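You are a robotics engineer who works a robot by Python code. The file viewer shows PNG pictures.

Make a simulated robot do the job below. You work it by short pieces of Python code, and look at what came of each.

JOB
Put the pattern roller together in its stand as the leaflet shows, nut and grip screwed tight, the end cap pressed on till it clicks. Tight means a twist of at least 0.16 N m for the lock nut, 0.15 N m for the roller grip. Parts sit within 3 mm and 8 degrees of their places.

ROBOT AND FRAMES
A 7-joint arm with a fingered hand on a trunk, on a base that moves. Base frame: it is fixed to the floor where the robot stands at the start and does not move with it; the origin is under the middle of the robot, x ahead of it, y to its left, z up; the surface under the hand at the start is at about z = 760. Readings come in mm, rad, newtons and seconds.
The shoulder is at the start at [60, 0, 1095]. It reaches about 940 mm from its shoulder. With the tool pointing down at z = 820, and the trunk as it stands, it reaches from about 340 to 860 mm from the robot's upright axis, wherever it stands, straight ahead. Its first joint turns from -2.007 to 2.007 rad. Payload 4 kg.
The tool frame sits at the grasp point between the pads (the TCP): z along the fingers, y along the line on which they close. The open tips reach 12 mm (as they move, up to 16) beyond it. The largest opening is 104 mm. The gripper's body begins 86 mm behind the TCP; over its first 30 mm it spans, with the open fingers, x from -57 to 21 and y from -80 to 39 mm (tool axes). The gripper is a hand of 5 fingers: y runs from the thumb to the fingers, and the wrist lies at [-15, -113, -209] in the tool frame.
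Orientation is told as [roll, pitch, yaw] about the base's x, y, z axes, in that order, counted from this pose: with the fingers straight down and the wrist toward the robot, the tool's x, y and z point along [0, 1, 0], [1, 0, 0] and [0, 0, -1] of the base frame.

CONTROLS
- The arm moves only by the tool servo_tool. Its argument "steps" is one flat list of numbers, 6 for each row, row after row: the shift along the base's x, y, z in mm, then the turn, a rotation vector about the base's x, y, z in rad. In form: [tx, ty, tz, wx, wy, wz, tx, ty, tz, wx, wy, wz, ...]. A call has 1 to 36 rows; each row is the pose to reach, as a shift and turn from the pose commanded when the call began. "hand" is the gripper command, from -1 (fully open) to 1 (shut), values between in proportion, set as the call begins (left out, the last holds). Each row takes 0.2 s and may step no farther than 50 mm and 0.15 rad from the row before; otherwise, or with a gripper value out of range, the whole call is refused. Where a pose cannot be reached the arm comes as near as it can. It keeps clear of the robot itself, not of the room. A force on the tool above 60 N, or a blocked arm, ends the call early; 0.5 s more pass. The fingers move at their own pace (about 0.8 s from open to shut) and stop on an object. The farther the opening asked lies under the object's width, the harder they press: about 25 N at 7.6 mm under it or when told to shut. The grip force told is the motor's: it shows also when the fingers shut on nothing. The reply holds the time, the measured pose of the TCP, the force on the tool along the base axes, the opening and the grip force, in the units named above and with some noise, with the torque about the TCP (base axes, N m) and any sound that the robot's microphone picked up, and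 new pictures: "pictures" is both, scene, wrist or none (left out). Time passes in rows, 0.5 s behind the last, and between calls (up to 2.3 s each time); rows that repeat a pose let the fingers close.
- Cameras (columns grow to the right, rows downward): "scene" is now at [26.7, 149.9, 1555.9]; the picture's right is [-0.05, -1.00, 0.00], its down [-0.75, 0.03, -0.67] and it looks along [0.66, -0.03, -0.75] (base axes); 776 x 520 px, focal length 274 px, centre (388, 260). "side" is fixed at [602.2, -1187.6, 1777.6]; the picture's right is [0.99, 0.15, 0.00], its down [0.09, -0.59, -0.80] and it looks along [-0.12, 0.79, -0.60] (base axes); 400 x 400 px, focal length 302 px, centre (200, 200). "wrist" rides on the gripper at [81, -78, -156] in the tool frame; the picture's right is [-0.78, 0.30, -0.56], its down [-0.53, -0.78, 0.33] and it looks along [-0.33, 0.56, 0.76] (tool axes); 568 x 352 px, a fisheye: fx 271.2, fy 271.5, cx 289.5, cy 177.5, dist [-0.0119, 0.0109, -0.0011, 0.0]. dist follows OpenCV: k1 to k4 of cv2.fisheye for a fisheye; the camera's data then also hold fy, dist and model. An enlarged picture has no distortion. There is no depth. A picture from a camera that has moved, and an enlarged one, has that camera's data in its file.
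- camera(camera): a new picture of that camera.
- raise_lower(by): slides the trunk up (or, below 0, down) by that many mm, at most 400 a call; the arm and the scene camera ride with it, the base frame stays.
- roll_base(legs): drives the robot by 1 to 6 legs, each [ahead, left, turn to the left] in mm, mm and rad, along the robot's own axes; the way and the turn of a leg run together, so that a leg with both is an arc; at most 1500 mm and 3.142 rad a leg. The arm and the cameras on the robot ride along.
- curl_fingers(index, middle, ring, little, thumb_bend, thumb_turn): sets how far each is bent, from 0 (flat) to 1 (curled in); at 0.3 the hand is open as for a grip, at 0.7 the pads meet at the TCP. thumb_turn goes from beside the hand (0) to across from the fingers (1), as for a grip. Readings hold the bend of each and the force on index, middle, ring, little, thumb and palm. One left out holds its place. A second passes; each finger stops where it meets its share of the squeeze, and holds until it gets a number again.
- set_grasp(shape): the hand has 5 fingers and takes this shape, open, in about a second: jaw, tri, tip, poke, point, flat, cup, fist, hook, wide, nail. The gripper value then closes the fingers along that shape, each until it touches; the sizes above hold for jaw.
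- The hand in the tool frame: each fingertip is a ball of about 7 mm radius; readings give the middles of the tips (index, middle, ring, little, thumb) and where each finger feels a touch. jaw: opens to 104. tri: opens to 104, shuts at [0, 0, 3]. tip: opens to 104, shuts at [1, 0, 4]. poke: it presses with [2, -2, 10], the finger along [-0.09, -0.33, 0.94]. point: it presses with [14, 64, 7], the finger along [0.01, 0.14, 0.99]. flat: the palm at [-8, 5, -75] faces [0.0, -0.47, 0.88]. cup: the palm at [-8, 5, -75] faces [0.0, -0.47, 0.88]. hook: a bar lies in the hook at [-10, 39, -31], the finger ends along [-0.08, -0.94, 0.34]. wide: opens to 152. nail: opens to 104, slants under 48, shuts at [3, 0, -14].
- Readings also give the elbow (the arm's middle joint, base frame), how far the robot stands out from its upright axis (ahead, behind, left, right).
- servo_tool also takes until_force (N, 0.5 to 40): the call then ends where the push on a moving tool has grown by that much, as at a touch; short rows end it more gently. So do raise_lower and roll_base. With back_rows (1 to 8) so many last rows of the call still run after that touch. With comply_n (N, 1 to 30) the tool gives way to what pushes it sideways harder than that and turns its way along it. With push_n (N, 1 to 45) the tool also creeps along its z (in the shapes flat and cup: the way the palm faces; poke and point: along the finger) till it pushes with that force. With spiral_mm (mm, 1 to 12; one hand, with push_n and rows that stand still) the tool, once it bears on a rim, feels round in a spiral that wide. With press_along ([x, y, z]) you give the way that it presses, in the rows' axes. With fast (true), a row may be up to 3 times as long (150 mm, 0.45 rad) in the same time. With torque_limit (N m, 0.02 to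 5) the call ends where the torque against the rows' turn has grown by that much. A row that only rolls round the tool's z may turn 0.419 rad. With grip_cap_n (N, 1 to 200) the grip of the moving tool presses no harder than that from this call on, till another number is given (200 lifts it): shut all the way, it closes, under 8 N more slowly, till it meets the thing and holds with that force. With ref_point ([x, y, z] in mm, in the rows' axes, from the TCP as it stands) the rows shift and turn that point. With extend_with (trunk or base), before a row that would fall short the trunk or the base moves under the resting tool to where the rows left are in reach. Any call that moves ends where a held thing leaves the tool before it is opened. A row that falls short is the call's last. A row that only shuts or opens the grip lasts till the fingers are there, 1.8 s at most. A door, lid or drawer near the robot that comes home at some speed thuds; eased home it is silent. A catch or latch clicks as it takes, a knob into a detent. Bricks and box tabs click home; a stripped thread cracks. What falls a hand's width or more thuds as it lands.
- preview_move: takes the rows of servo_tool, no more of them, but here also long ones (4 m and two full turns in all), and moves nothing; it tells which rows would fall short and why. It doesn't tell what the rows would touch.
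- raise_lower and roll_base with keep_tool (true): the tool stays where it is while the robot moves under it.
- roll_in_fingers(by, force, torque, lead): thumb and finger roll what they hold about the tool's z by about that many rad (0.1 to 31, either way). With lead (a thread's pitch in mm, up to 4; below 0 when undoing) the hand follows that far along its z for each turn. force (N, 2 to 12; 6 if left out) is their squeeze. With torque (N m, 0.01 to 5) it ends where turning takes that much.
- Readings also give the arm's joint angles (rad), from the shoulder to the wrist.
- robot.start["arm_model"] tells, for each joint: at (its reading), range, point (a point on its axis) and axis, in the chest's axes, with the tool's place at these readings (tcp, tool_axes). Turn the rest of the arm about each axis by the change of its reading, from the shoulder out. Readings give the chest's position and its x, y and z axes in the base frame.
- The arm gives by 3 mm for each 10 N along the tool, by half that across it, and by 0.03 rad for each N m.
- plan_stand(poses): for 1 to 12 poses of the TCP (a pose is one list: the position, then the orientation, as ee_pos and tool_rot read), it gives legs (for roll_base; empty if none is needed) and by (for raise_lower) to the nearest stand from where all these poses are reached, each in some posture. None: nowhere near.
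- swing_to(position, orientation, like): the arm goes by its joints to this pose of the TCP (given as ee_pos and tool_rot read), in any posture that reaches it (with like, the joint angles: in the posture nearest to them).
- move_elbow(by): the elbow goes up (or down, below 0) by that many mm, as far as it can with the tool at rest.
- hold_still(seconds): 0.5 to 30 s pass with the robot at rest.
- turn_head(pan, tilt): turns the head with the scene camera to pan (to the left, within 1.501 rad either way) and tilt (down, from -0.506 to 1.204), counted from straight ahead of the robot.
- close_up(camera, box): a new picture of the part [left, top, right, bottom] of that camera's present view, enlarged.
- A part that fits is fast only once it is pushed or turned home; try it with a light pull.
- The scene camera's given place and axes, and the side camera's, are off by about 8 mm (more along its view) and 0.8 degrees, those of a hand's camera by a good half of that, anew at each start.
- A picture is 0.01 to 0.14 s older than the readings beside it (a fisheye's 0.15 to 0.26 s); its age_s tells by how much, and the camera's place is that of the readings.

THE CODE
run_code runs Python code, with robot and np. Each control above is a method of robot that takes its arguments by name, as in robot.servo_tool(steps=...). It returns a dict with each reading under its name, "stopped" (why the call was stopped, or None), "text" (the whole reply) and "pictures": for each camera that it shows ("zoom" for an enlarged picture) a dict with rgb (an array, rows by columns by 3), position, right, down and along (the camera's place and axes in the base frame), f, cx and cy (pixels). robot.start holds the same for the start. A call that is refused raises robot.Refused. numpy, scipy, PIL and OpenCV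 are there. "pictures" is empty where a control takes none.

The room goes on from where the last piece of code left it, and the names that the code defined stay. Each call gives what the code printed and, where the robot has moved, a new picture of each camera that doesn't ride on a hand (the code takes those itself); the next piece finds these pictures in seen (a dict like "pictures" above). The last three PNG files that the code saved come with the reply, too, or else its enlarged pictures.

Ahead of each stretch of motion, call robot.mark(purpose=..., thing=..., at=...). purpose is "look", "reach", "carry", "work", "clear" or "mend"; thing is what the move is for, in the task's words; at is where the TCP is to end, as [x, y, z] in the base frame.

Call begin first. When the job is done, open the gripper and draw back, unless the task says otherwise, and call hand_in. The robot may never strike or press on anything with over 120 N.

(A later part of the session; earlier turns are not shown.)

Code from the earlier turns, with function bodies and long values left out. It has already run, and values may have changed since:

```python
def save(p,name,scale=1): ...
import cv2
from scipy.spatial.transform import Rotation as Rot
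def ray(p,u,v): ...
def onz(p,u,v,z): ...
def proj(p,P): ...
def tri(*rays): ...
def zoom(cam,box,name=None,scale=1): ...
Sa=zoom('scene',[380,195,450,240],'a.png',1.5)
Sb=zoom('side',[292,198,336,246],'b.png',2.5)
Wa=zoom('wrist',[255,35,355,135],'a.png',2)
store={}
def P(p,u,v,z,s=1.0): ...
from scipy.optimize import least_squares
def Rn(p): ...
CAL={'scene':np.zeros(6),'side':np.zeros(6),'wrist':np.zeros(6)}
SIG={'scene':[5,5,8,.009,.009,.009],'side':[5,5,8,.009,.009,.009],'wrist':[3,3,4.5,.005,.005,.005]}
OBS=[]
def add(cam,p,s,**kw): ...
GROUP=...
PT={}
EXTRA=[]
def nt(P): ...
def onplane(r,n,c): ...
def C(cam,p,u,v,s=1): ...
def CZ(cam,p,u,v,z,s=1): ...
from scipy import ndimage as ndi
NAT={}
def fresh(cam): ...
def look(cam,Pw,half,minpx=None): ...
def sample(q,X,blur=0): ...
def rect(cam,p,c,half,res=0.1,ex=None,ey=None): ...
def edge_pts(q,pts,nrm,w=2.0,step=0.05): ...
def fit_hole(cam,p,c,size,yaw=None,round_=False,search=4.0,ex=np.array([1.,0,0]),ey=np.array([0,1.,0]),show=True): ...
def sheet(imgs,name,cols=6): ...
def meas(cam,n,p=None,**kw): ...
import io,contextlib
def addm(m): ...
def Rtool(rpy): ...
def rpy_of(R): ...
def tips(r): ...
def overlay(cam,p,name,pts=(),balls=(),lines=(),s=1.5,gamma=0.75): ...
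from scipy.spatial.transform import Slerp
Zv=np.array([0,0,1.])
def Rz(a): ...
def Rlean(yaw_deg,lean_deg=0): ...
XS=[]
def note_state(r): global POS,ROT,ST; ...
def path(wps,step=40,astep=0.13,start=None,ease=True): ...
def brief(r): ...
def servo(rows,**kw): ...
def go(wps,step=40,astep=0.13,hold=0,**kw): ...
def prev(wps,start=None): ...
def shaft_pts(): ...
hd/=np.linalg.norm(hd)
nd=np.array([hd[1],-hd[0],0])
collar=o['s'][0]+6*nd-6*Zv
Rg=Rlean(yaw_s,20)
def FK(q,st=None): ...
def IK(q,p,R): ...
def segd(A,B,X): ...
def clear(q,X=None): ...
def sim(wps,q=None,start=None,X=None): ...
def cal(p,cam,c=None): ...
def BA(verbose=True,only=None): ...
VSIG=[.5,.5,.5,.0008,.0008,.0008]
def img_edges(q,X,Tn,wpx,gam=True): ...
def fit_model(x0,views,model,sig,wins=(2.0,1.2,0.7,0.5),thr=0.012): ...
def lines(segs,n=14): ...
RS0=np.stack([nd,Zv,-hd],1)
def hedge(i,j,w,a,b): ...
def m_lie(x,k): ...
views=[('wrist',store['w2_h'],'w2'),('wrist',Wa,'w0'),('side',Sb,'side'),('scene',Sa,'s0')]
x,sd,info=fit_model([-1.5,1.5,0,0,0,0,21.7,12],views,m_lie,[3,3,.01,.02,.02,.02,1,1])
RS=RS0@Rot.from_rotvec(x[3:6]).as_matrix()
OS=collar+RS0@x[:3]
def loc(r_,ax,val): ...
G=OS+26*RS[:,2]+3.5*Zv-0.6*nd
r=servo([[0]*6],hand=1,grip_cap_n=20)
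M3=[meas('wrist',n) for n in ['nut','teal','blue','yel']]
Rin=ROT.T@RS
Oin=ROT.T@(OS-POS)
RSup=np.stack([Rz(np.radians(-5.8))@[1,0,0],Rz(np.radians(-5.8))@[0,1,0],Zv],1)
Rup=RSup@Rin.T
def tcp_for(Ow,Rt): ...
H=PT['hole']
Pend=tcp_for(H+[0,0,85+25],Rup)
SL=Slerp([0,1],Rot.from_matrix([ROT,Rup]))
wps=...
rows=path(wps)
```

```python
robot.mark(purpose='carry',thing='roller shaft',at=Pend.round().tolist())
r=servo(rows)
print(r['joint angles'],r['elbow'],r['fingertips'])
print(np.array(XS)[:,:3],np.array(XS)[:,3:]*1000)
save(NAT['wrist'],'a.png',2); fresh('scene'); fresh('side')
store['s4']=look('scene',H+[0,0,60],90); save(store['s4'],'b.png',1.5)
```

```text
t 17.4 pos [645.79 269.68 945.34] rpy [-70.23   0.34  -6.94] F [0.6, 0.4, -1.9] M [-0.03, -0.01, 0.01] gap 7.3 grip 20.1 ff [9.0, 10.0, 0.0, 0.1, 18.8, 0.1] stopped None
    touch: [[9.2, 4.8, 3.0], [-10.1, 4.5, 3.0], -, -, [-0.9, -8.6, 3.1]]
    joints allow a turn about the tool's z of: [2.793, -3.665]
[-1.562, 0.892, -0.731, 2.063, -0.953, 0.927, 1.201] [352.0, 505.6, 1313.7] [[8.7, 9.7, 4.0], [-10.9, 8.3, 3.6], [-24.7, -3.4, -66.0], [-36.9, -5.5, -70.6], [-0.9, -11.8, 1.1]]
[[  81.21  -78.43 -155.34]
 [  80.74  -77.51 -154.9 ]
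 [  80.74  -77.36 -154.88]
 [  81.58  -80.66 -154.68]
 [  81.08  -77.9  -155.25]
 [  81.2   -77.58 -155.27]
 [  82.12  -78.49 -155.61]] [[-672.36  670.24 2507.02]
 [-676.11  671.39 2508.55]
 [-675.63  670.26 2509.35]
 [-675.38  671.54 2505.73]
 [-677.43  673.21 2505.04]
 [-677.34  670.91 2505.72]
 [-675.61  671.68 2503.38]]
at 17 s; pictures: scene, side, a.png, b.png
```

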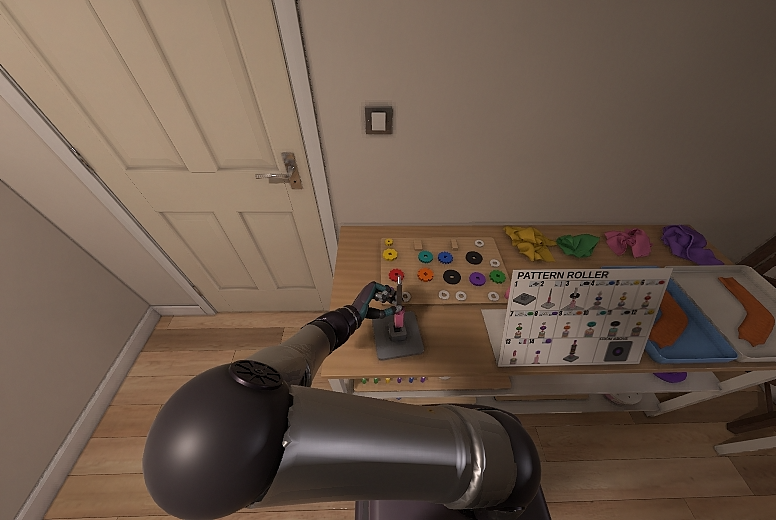

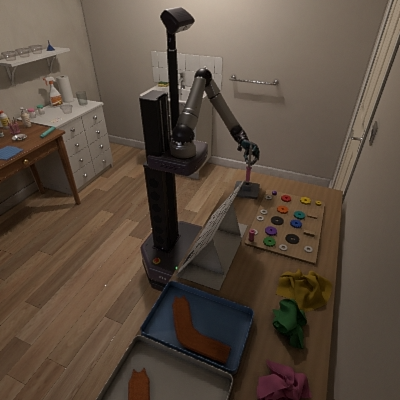

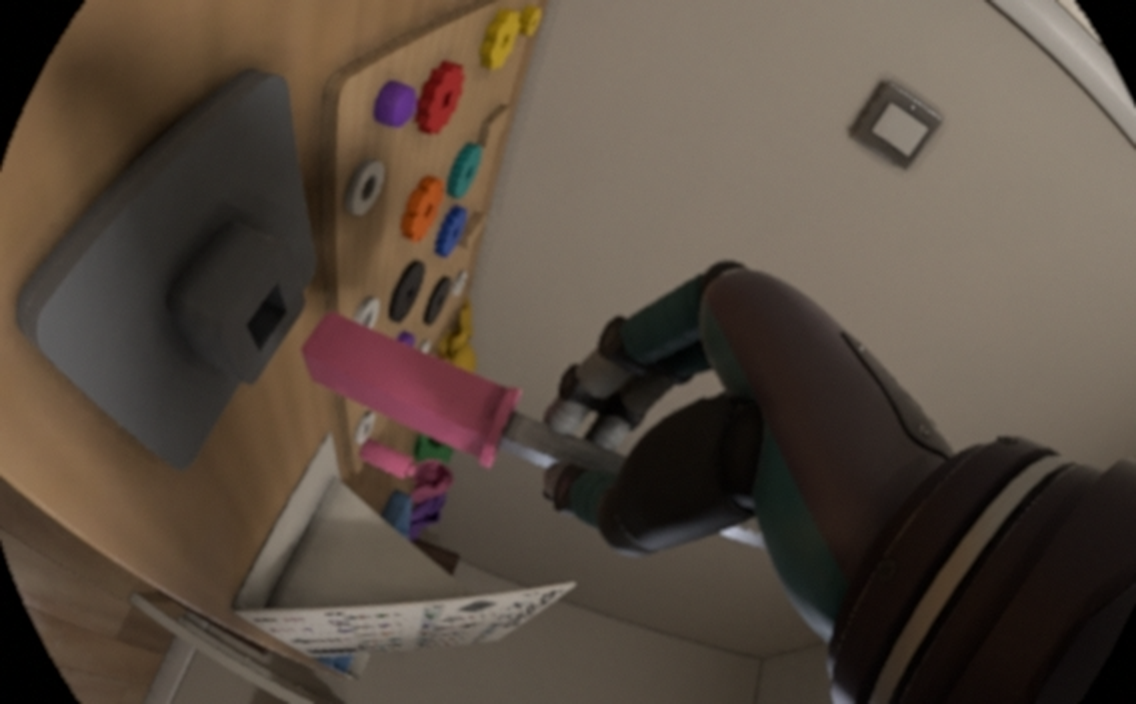

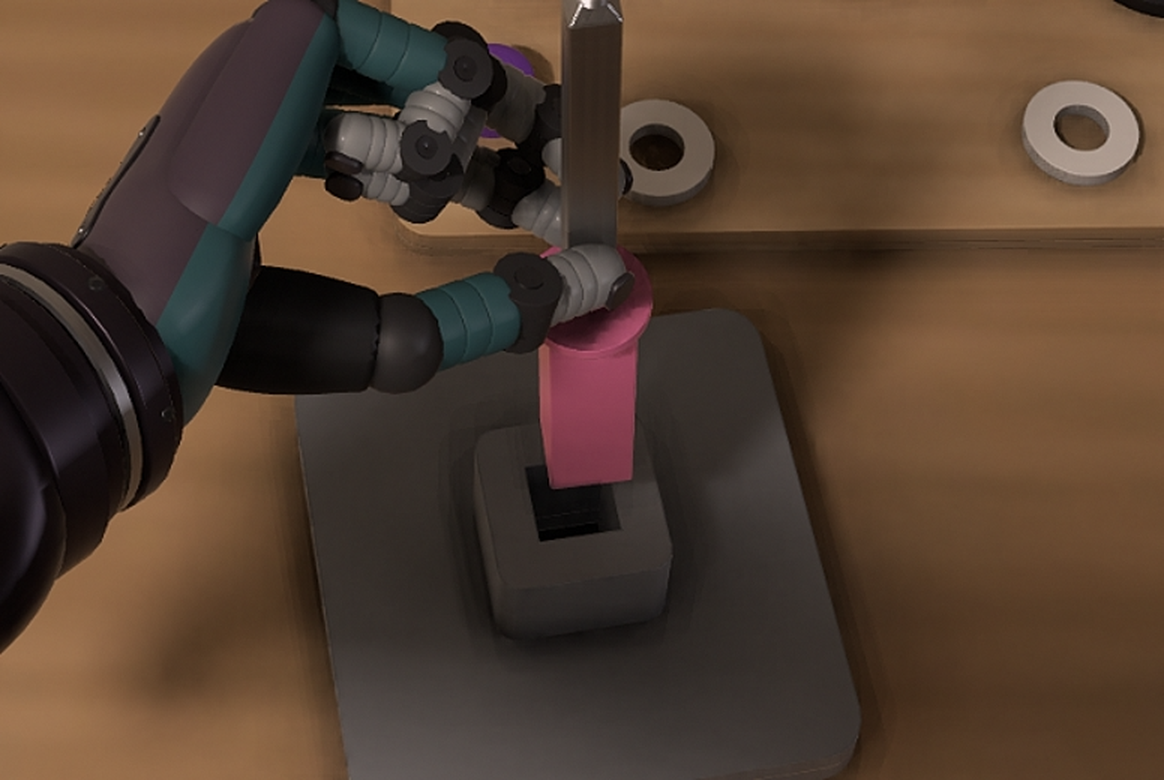

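```python
with contextlib.redirect_stdout(io.StringIO()):
    M4=[meas('scene',n) for n in ['nut','yel','teal','blue','org','blk1','blk2','pur','grn','w2','w3','w4','w5','w6']]
M4+=[meas('wrist',n) for n in ['hole','red','org','w1']]
sheet([m['img'] for m in M4],'c.png')
Ow=POS+ROT@Oin; Rw=ROT@Rin
store['w4']=zoom('wrist',[115,135,325,265],'a.png',2)
store['s4b']=look('scene',Ow+[0,0,20],85); store['d4']=look('side',Ow+[0,0,20],120)
sheet([store['s4b']['rgb'],cv2.resize(store['d4']['rgb'],None,fx=1.3,fy=1.3)],'b.png')
```

```text
wrist hole [645.48 263.09 809.09] d [ 0.07 -2.02  0.  ] yaw -6.0 size 22.31 rms 0.07
wrist red [863.35 199.67 782.11] d [ 0.27 -1.93  0.  ] yaw -22.3 size 12.57 rms 0.04
wrist org [838.31  96.05 782.12] d [ 0.51 -2.53  0.  ] yaw 25.0 size 12.49 rms 0.06
wrist w1 [768.54 196.41 777.09] d [ 0.43 -2.2   0.  ] yaw 0.0 size 17.29 rms 0.05
at 17 s; pictures: c.png, a.png, b.png
```

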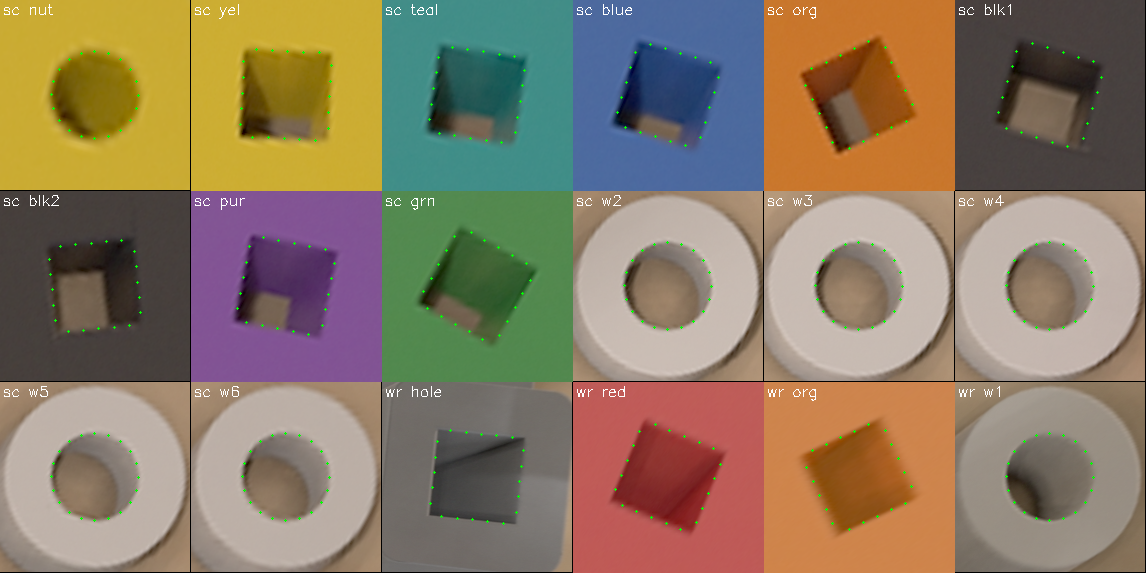

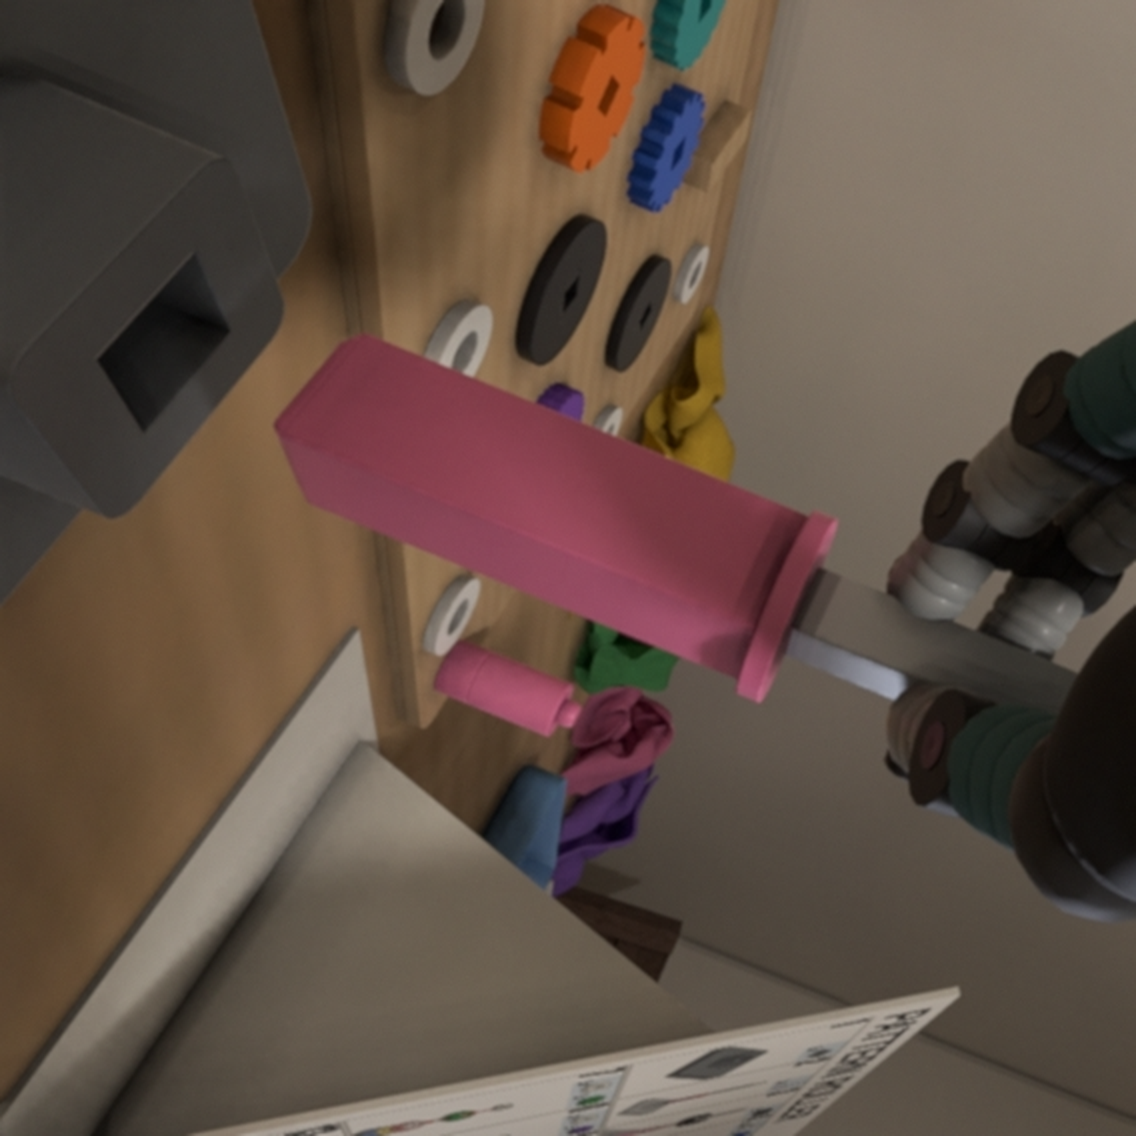

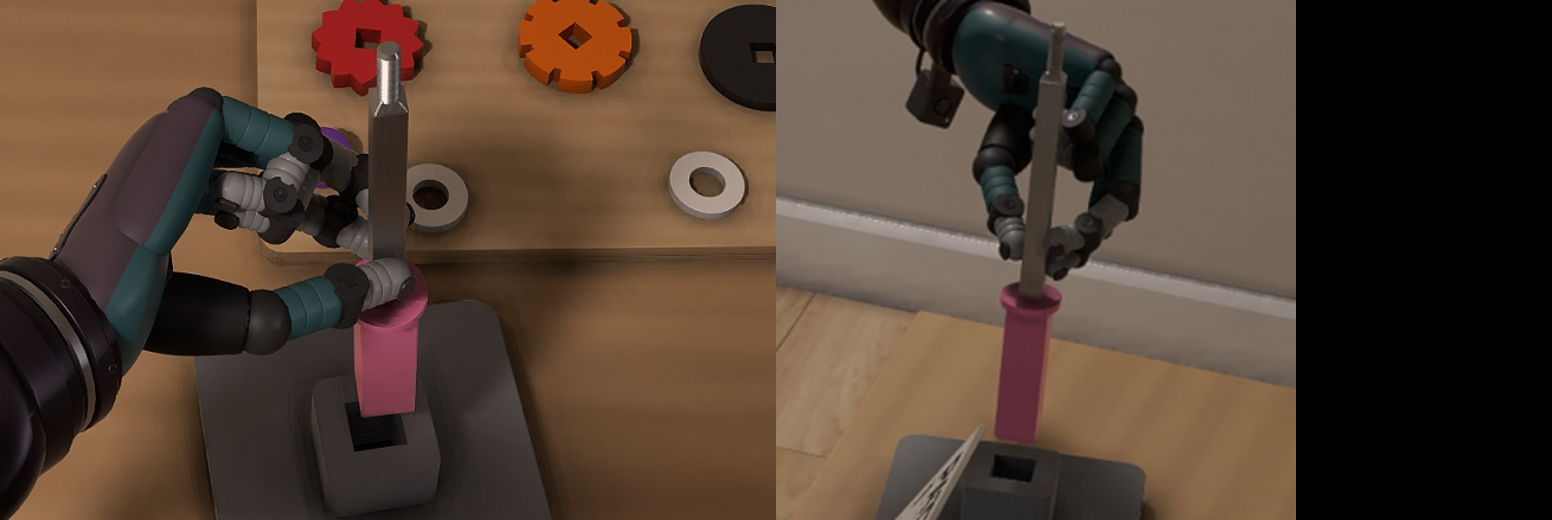

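```python
for m in M4: addm(m)
VIEWD={}
def vkey(cam,p): return (cam,)+tuple(np.round(p['position'],1))
def cal(p,cam,c=None,view=True):
    c=(CAL[cam] if c is None else c).copy()
    if view and vkey(cam,p) in VIEWD: c[:6]+=VIEWD[vkey(cam,p)]
    R0=Rn(p); R=R0@Rot.from_rotvec(c[3:6]).as_matrix()
    q=dict(p); q['position']=np.array(p['position'])+R0@c[:3]; q['right'],q['down'],q['along']=R.T
    q['f']=p['f']*(1+c[6]); q['fy']=p.get('fy',p['f'])*(1+c[6])
    return q
BADV={vkey('wrist',store['w2_h'])}
import inspect
def BA(verbose=True,only=None):
    names=sorted({o[2] for o in OBS})
    cams=list(CAL); views=[]; pre=[]
    for cam,q,n,u,v in OBS:
        key=vkey(cam,q)
        if key not in views: views.append(key)
        R0=Rn(q); o,d=ray(q,u,v); pre.append((cams.index(cam),R0,o,R0.T@d,names.index(n),views.index(key)))
    ci,R0,O,Dc,ni,vi=[np.array([a[k] for a in pre]) for k in range(6)]
    S=np.array([SIG[c] for c in cams]); nc=7*len(cams); nv=6*len(views)
    SV=np.array([[1e-3]*3+[1e-6]*3 if k[0]=='side' else np.array(VSIG)*(5 if k in BADV else 1) for k in views])
    x0=np.concatenate([CAL[c]/np.array(SIG[c]) for c in cams]+[np.zeros(nv)]+[PT[n] for n in names])
    def err(x):
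        C7=(x[:nc].reshape(-1,7)*S)[ci]; Cc=C7[:,:6]+(x[nc:nc+nv].reshape(-1,6)*SV)[vi]; X=x[nc+nv:].reshape(-1,3)
        D=Dc.copy(); D[:,2]*=1+C7[:,6]; D/=np.linalg.norm(D,axis=1)[:,None]
        d=np.einsum('nij,nj->ni',R0,Rot.from_rotvec(Cc[:,3:]).apply(D)); o=O+np.einsum('nij,nj->ni',R0,Cc[:,:3])
        v=X[ni]-o; return np.cross(v,d),np.linalg.norm(v,axis=1),X
    man=np.array([4. if o[2][0]=='f' or o[2] in('tc','lc') else 1. for o in OBS])
    def f(x):
        e,L,X=err(x)
        r=[(e/(man*np.sqrt(0.06**2+(L*0.00015)**2))[:,None]).ravel(),x[:nc+nv]]
        for g,l in GROUP.items():
            z=np.array([X[names.index(n),2] for n in l if n in names])
            if len(z): r.append((z-z.mean())/0.05)
        for fn in EXTRA: r.append(np.atleast_1d(fn({n:X[i] for i,n in enumerate(names)})))
        return np.concatenate(r)
    s=least_squares(f,x0,loss='soft_l1',f_scale=2.5)
    e,L,X=err(s.x)
    for i,c in enumerate(cams): CAL[c]=s.x[7*i:7*i+7]*S[i]
    for i,n in enumerate(names): PT[n]=X[i]
    for i,k in enumerate(views): VIEWD[k]=s.x[nc+6*i:nc+6*i+6]*SV[i]
    sd=np.sqrt(np.diag(np.linalg.pinv(s.jac.T@s.jac)))
    if verbose:
        print('cost %.1f'%s.cost)
        for i,c in enumerate(cams): print(c,CAL[c][:3],CAL[c][3:]*1000,'sd',sd[7*i:7*i+3]*S[i][:3],sd[7*i+3:7*i+7]*S[i][3:]*1000)
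        for k in views[-12:]: print('  view',k[0],np.array(k[1:]),VIEWD[k][:3],VIEWD[k][3:]*1000)
        for i,n in enumerate(names):
            if only is None or n in only: print(n,X[i],sd[nc+nv+3*i:nc+nv+3*i+3],'max res %.2f'%np.linalg.norm(e[ni==i],axis=1).max())
EXTRA.pop()  # fingertips of the view taken while the arm settled
OBS[:]=[o for o in OBS if o[2] not in('fi2','fm2')]
BA(only=['hole','teal','w1','blk1','nut','tc'])
def sil(w_,O,R,cam_pos):
    c=R.T@(cam_pos-O); ang=lambda ij:np.arctan2(c[0]*(ij[1]*w_/2-c[1])-c[1]*(ij[0]*w_/2-c[0]),-(c[0]*(ij[0]*w_/2-c[0])+c[1]*(ij[1]*w_/2-c[1])))
    l=sorted([(1,1),(1,-1),(-1,1),(-1,-1)],key=ang); return l[0],l[-1]
def fit_shaft(O0,R0,views,rng,sig=(3,3,3,.05,.05,.05)):
    sg={}
    for c,p,k in views:
        cp=cal(p,c)['position']; s_=[]
        for w_,a,b in rng[k]: s_+=[hedge(*ij,w_,a,b) for ij in sil(w_,O0,R0,cp)]
        X,Tn=lines(s_)
        if k in rng.get('collar',{}):
            a=np.radians(np.array(rng['collar'][k])); X=np.r_[X,np.c_[RC*np.cos(a),RC*np.sin(a),0*a]]; Tn=np.r_[Tn,np.c_[-np.sin(a),np.cos(a),0*a]]
        sg[k]=(X,Tn)
    def model(x,k):
        R=R0@Rot.from_rotvec(x[3:6]).as_matrix(); return sg[k][0]@R.T+O0+x[:3],sg[k][1]@R.T
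    x,sd,info=fit_model(np.zeros(6),views,model,sig,wins=(3,2,1.2,.7,.5)); print(x[:3],x[3:]*1000,sd[:3],sd[3:]*1000,info)
    sheet([overlay(c,p,None,pts=model(x,k)[0],s=1.3) for c,p,k in views],'a.png',2)
    return O0+x[:3],R0@Rot.from_rotvec(x[3:6]).as_matrix()
RC=15.5
views=[('wrist',store['w4'],'w'),('scene',store['s4b'],'s'),('side',store['d4'],'d')]
rng={'w':[(21.7,-78,-9),(11.8,5,14)],'s':[(21.7,-78,-38),(11.8,48,120)],'d':[(21.7,-78,-18),(11.8,45,120)]}
O1,R1=fit_shaft(Ow,Rw,views,rng,(3,3,.01,.05,.05,.05))
print('bottom',O1-85*R1[:,2],'hole',PT['hole'],'axis',R1[:,2],'yaw',np.degrees(np.arctan2(R1[1,0],R1[0,0])))
```

```text
cost 38.7
scene [-8.12  0.75 -7.04] [ -9.98   2.54 -18.63  -3.29] sd [1.02 0.96 2.68] [1.01 1.01 0.94 3.13]
side [-6.04  2.55 -0.25] [-3.02 -4.03 -0.2  -2.57] sd [2.55 1.7  6.  ] [1.01 1.55 0.89 4.3 ]
wrist [ -0.12  -1.73 -10.27] [-2.6   0.96  0.44 -1.58] sd [0.49 0.57 0.7 ] [1.16 0.76 0.89 1.8 ]
  view scene [  26.7  149.9 1555.9] [0.08 0.05 0.03] [-0.24  0.    0.07]
  view side [  602.2 -1187.6  1777.6] [-0.  0. -0.] [-0. -0. -0.]
  view wrist [ 400.5  115.6 1198.7] [-0.38 -0.26  0.61] [ 0.02 -0.33 -0.34]
  view scene [ 288.4  397.  1555.8] [-0.    0.02 -0.07] [ 0.09  0.05 -0.08]
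  view wrist [ 643.8  274.6 1197.6] [ 0.26  0.31 -0.52] [-0.14  0.58  0.44]
  view wrist [ 899.8   44.9 1013.9] [ 0.68 -1.29  1.55] [-1.13  0.07 -0.36]
  view scene [ 290.5  395.6 1555.3] [-0.07 -0.02 -0.01] [ 0.03 -0.09  0.07]
  view wrist [898.7  45.6 969.5] [-0.17  0.52  0.03] [-0.28 -0.2  -0.71]
  view scene [ 288.7  399.1 1555.7] [-0.08 -0.05  0.03] [ 0.04  0.05 -0.17]
  view wrist [589.3 451.4 921.9] [ 0.25 -0.58 -0.25] [ 0.39 -0.02  0.62]
blk1 [805.31   6.99 778.31] [0.71 0.47 0.49] max res 0.32
hole [644.82 265.42 809.33] [0.67 0.53 0.44] max res 0.25
nut [1031.64  182.02  783.23] [0.74 0.5  0.49] max res 0.11
tc [585.13 506.43 759.53] [1.25 1.28 1.39] max res 0.29
teal [920.11  66.34 782.28] [0.69 0.46 0.47] max res 0.13
w1 [767.85 198.74 777.27] [0.66 0.48 0.46] max res 0.06
[-1.04 -0.63  0.  ] [-28.14  -9.65 -34.56] [0.04 0.06 0.01] [0.93 0.87 4.22] inliers 103 of 168
bottom [644.97 263.34 834.26] hole [644.82 265.42 809.33] axis [-0.01  0.02  1.  ] yaw -7.8916139391581765
at 17 s; pictures: none, as the robot has not moved
```

```python
def shaft_lines(O,R):
    L=[]
    for w_,a,b in [(21.7,-83,-5),(11.8,0,123)]:
        for ij in [(1,1),(1,-1),(-1,1),(-1,-1)]:
            A,B=hedge(*ij,w_,a,b); L.append((O+R@np.array(A),O+R@np.array(B)))
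    return L
sheet([overlay(c,p,None,lines=shaft_lines(O1,R1),s=1.3) for c,p,k in views],'ov1.png',2)
```

```text
at 17 s; pictures: none, as the robot has not moved
```

View /workdir/runs/start0/ov1.png

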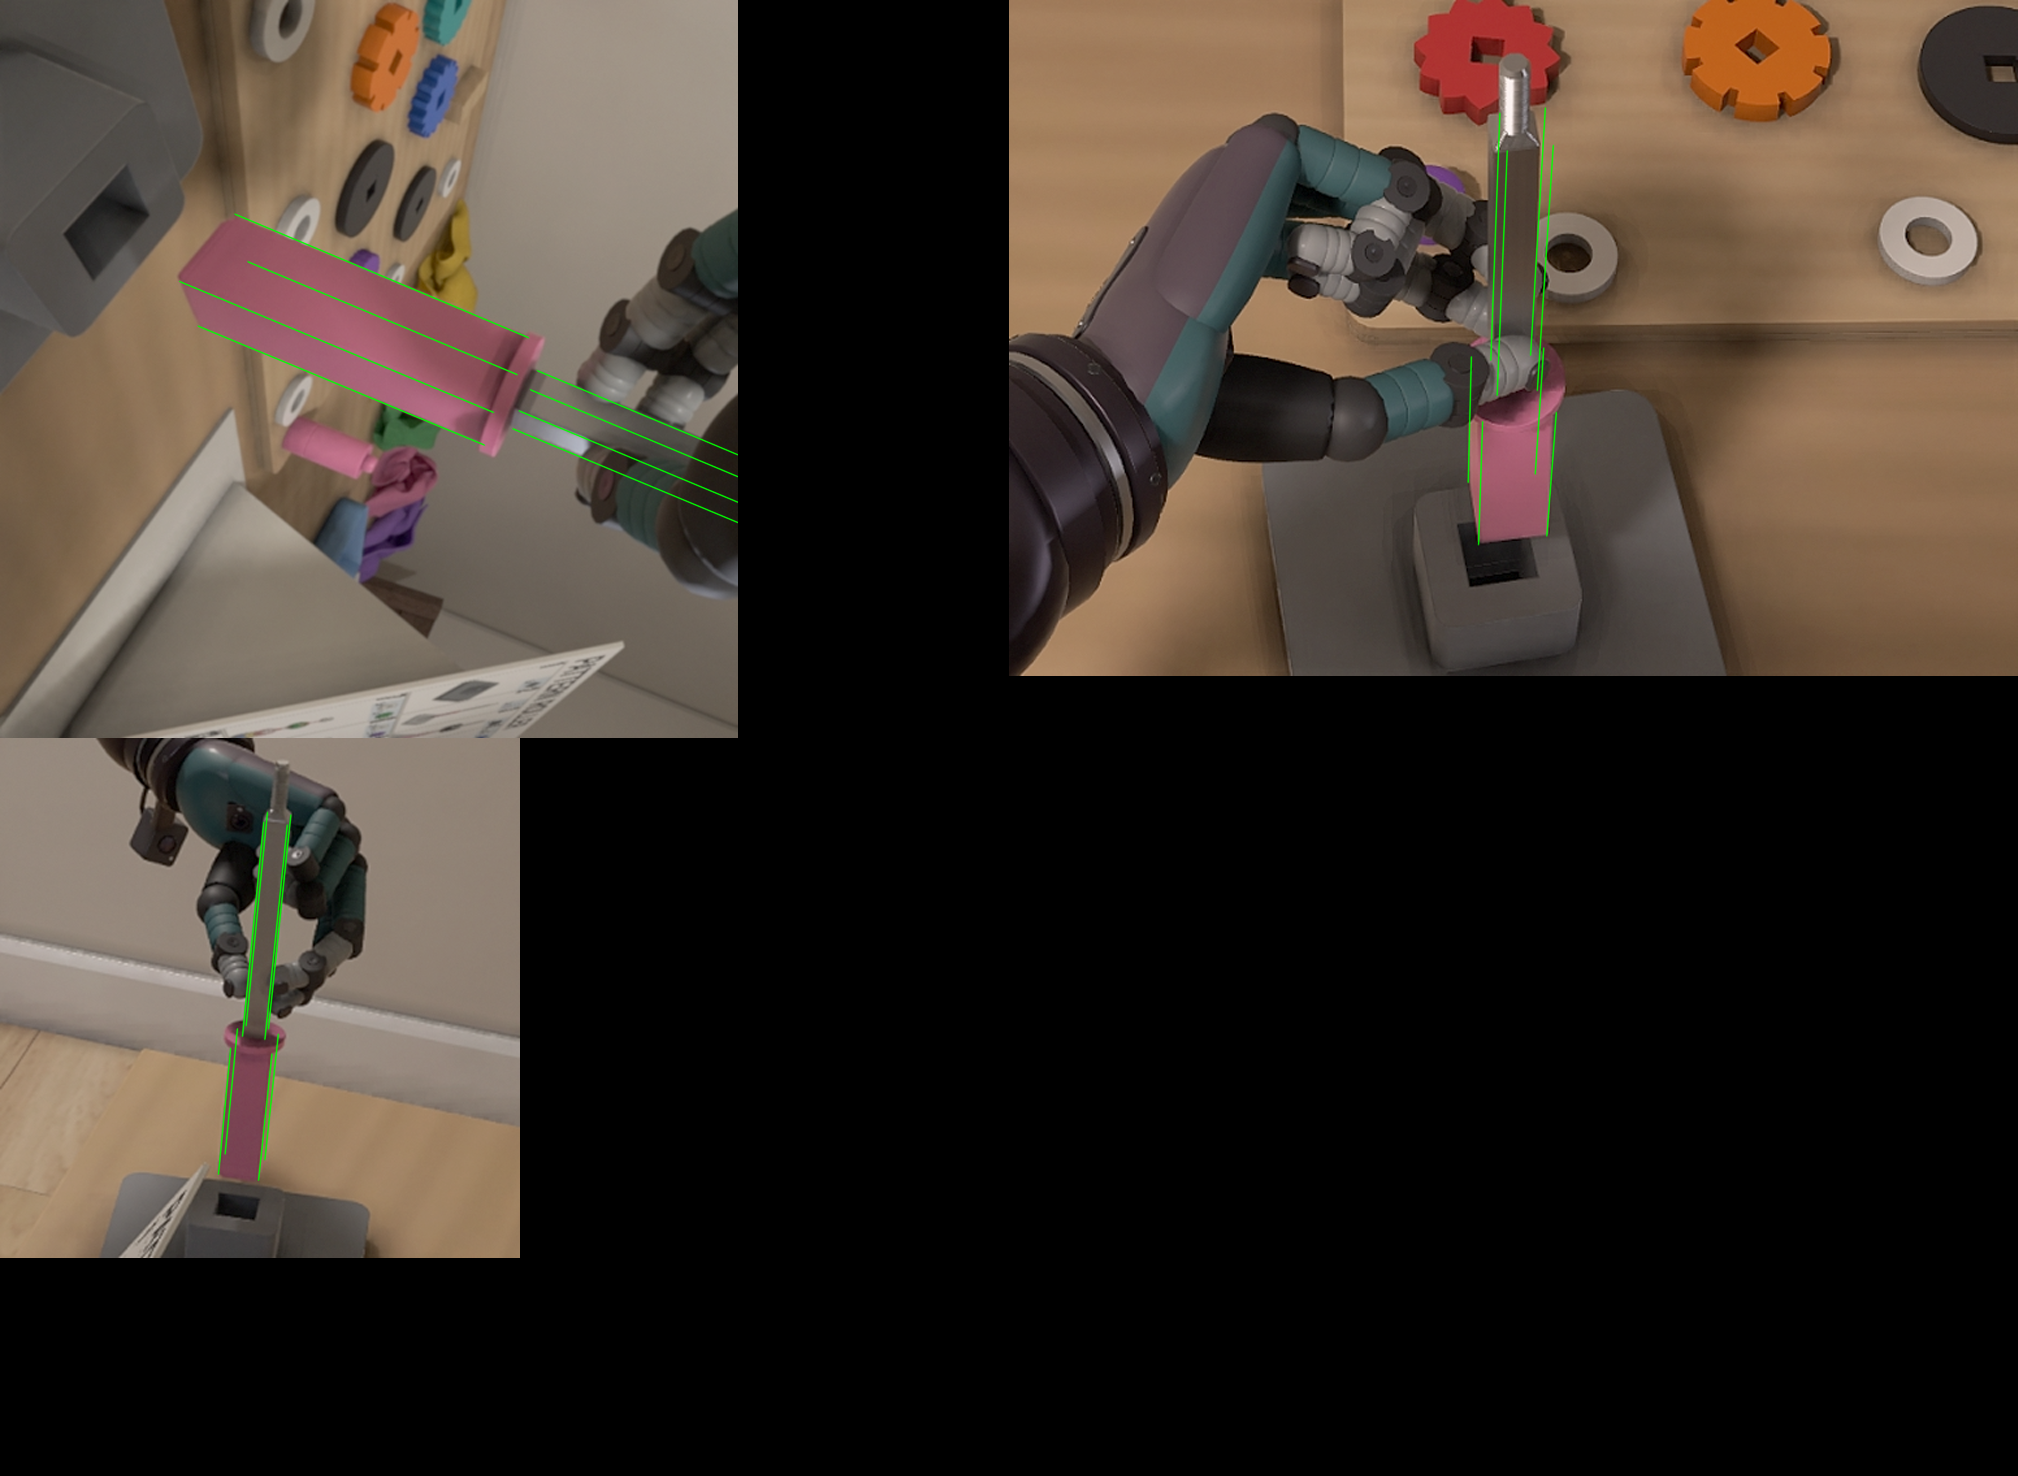

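```python
tip,res=tri(C('scene',store['s4b'],389,51),C('side',store['d4'],282,24,1.3)); print(tip,res)
bot=O1-85*R1[:,2]; ax=(tip-bot); print(np.linalg.norm(ax)); ax/=np.linalg.norm(ax)
def align(R,ax): return Rot.align_vectors([ax],[R[:,2]])[0].as_matrix()@R
def fit_shaft(O0,R0,views,rng,sig=(3,3,.01,.05,.05,.05),wins=(1.5,1,.7,.5),extra={}):
    sg={}
    for c,p,k in views:
        cp=cal(p,c)['position']; s_=[]
        for w_,a,b in rng[k]: s_+=[hedge(*ij,w_,a,b) for ij in sil(w_,O0,R0,cp)]
        sg[k]=lines(s_+extra.get(k,[]))
    def model(x,k):
        R=R0@Rot.from_rotvec(x[3:6]).as_matrix(); return sg[k][0]@R.T+O0+x[:3],sg[k][1]@R.T
    x,sd,info=fit_model(np.zeros(6),views,model,sig,wins=wins); print(x[:3],x[3:]*1000,sd[:3],sd[3:]*1000,info)
    O,R=O0+x[:3],R0@Rot.from_rotvec(x[3:6]).as_matrix()
    sheet([overlay(c,p,None,lines=shaft_lines(O,R),s=1.0 if c=='scene' else 1.3) for c,p,k in views],'a.png',2)
    return O,R
extra={'w':[hedge(-1,1,21.7,-78,-9),hedge(-1,1,11.8,5,14)],'s':[hedge(-1,1,21.7,-78,-30),hedge(-1,1,11.8,55,120)],'d':[hedge(1,-1,21.7,-78,-18)]}
O1,R1=fit_shaft(bot+85*ax,align(R1,ax),views,rng,extra=extra)
print('bottom',O1-85*R1[:,2],'hole',PT['hole'],'axis',R1[:,2]*1000,'yaw',np.degrees(np.arctan2(R1[1,0],R1[0,0])))
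```

```text
[ 642.91  273.31 1070.77] [0.08039821612234449, 0.08039821612212757]
236.72917676783925
[ 0.1  -0.39  0.  ] [-1.99  1.81 -0.79] [0.04 0.03 0.01] [0.42 0.75 2.42] inliers 184 of 238
bottom [644.9  262.81 834.26] hole [644.82 265.42 809.33] axis [ -6.65  43.83 999.02] yaw -7.932798664114112
at 17 s; pictures: a.png
```

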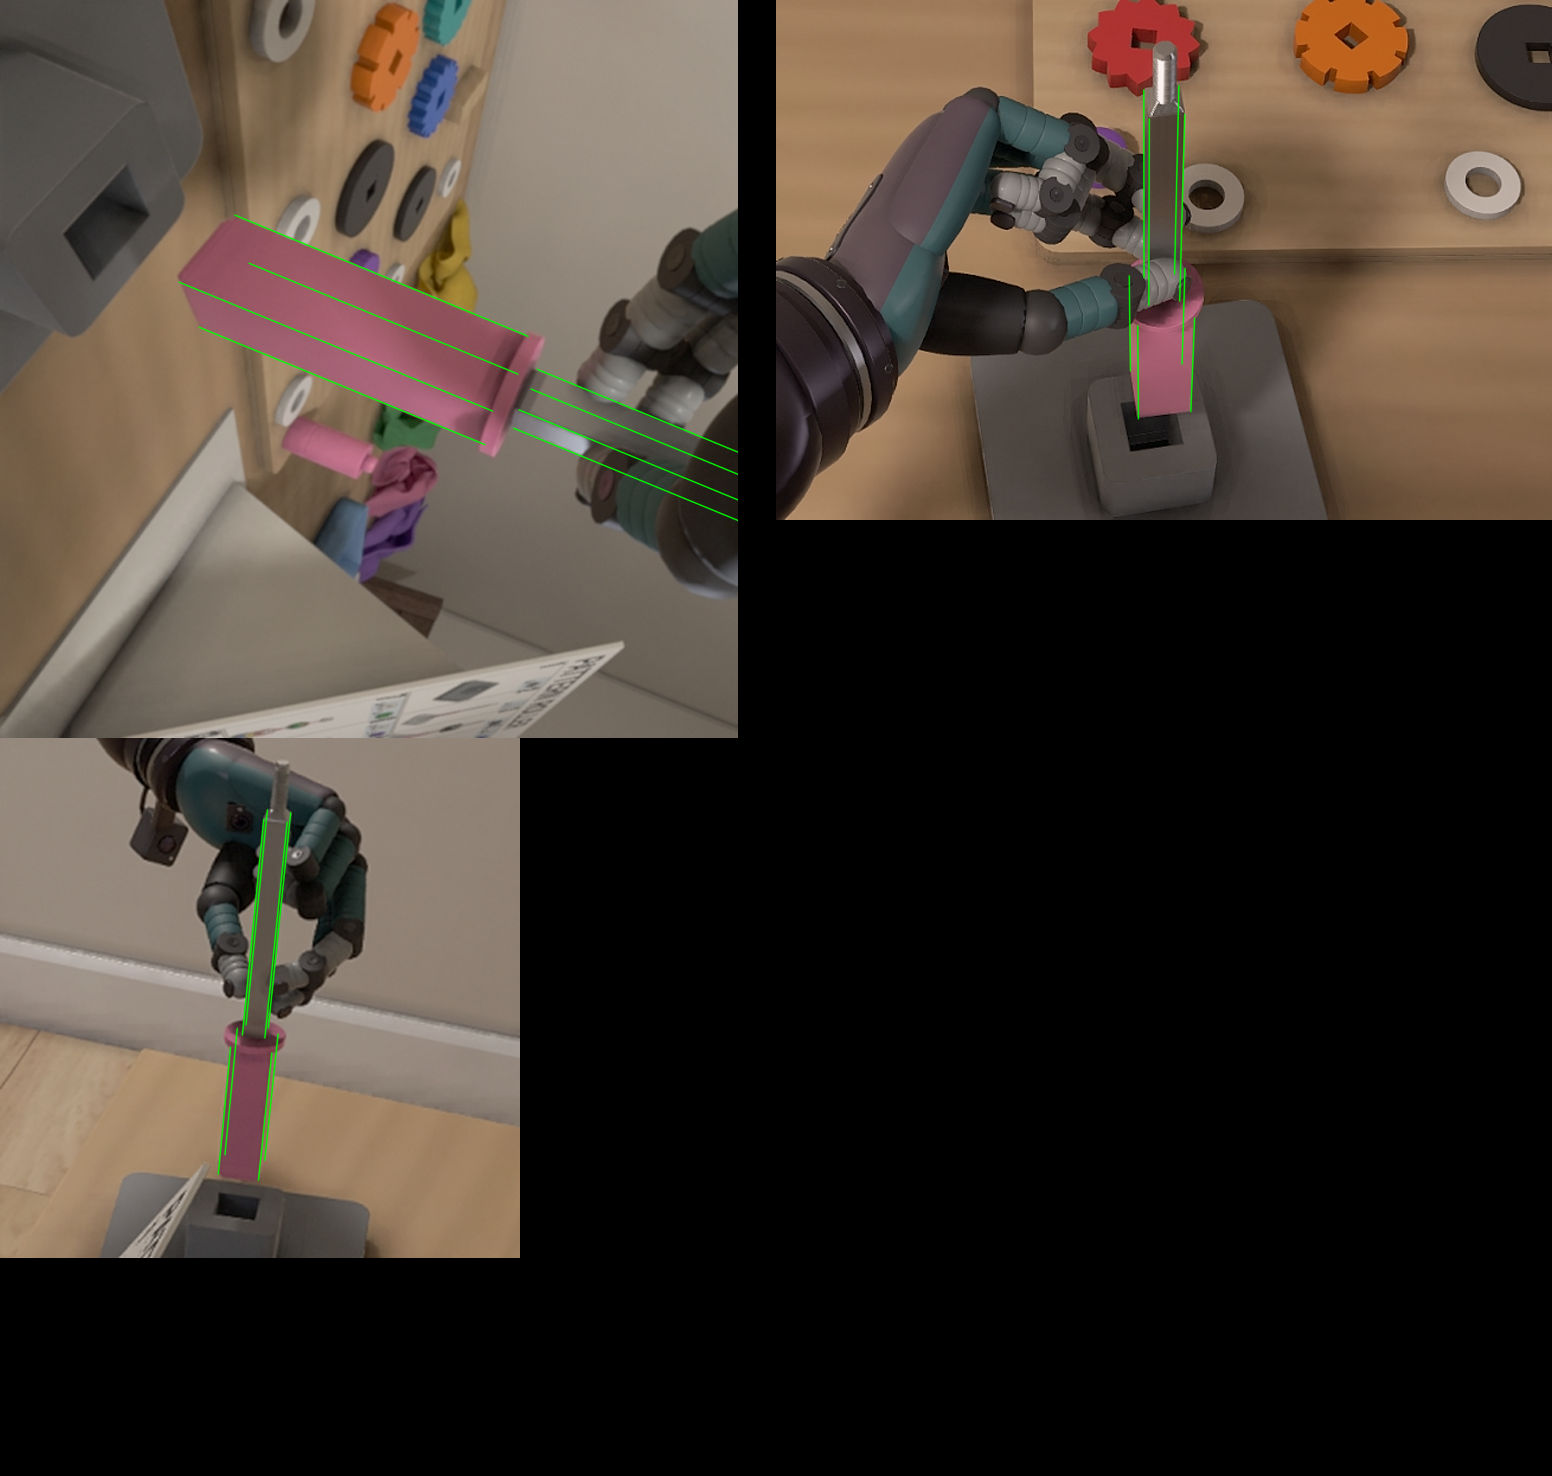

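```python
H=PT['hole'].copy(); RSup=Rz(np.radians(-5.9))
def move_obj(O,R,Ot,Rt):
    """tool pose that takes a held thing from (O,R) to (Ot,Rt)"""
    D=Rt@R.T; return Ot+D@(POS-O),D@ROT
pt,Rt=move_obj(O1,R1,H+[0,0,85+4],RSup)
Oin=ROT.T@(O1-POS); Rin=ROT.T@R1
robot.mark(purpose='carry',thing='roller shaft',at=(pt-[0,0,38]).round().tolist())
r=go([(pt,Rt)],step=15,hold=1)
fresh('scene');fresh('side'); Ow=POS+ROT@Oin; Rw=ROT@Rin
views=[('wrist',zoom('wrist',[115,135,325,265]),'w'),('scene',look('scene',Ow+[0,0,20],85),'s'),('side',look('side',Ow+[0,0,20],120),'d')]
O1,R1=fit_shaft(Ow,Rw,views,rng,extra=extra,wins=(2,1.5,1,.7,.5))
print('bottom',O1-85*R1[:,2],'hole',H,'axis',R1[:,2]*1000,'yaw',np.degrees(np.arctan2(R1[1,0],R1[0,0])))
sheet([look('wrist',H,28)['rgb'],look('scene',H,28)['rgb']],'b.png')
```

```text
t 18.6 pos [646.07 267.43 923.36] rpy [-68.18   1.04  -5.01] F [0.1, 0.0, -2.2] M [0.02, 0.04, -0.03] gap 7.3 grip 20.3 ff [9.0, 9.9, 0.0, 0.0, 18.9, 0.1] stopped None
    touch: [[8.3, 5.7, 3.2], [-9.2, 3.9, 2.8], -, -, [-1.2, -7.9, 2.4]]
    joints allow a turn about the tool's z of: [2.967, -3.84]
[-0.44 -0.72  0.  ] [ -0.8    9.34 -14.36] [0.03 0.03 0.01] [0.43 0.74 2.78] inliers 147 of 238
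bottom [643.15 263.93 812.12] hole [644.82 265.42 809.33] axis [ 10.36   6.56 999.92] yaw -6.861850649040895
at 19 s; pictures: scene, side, a.png, b.png
```

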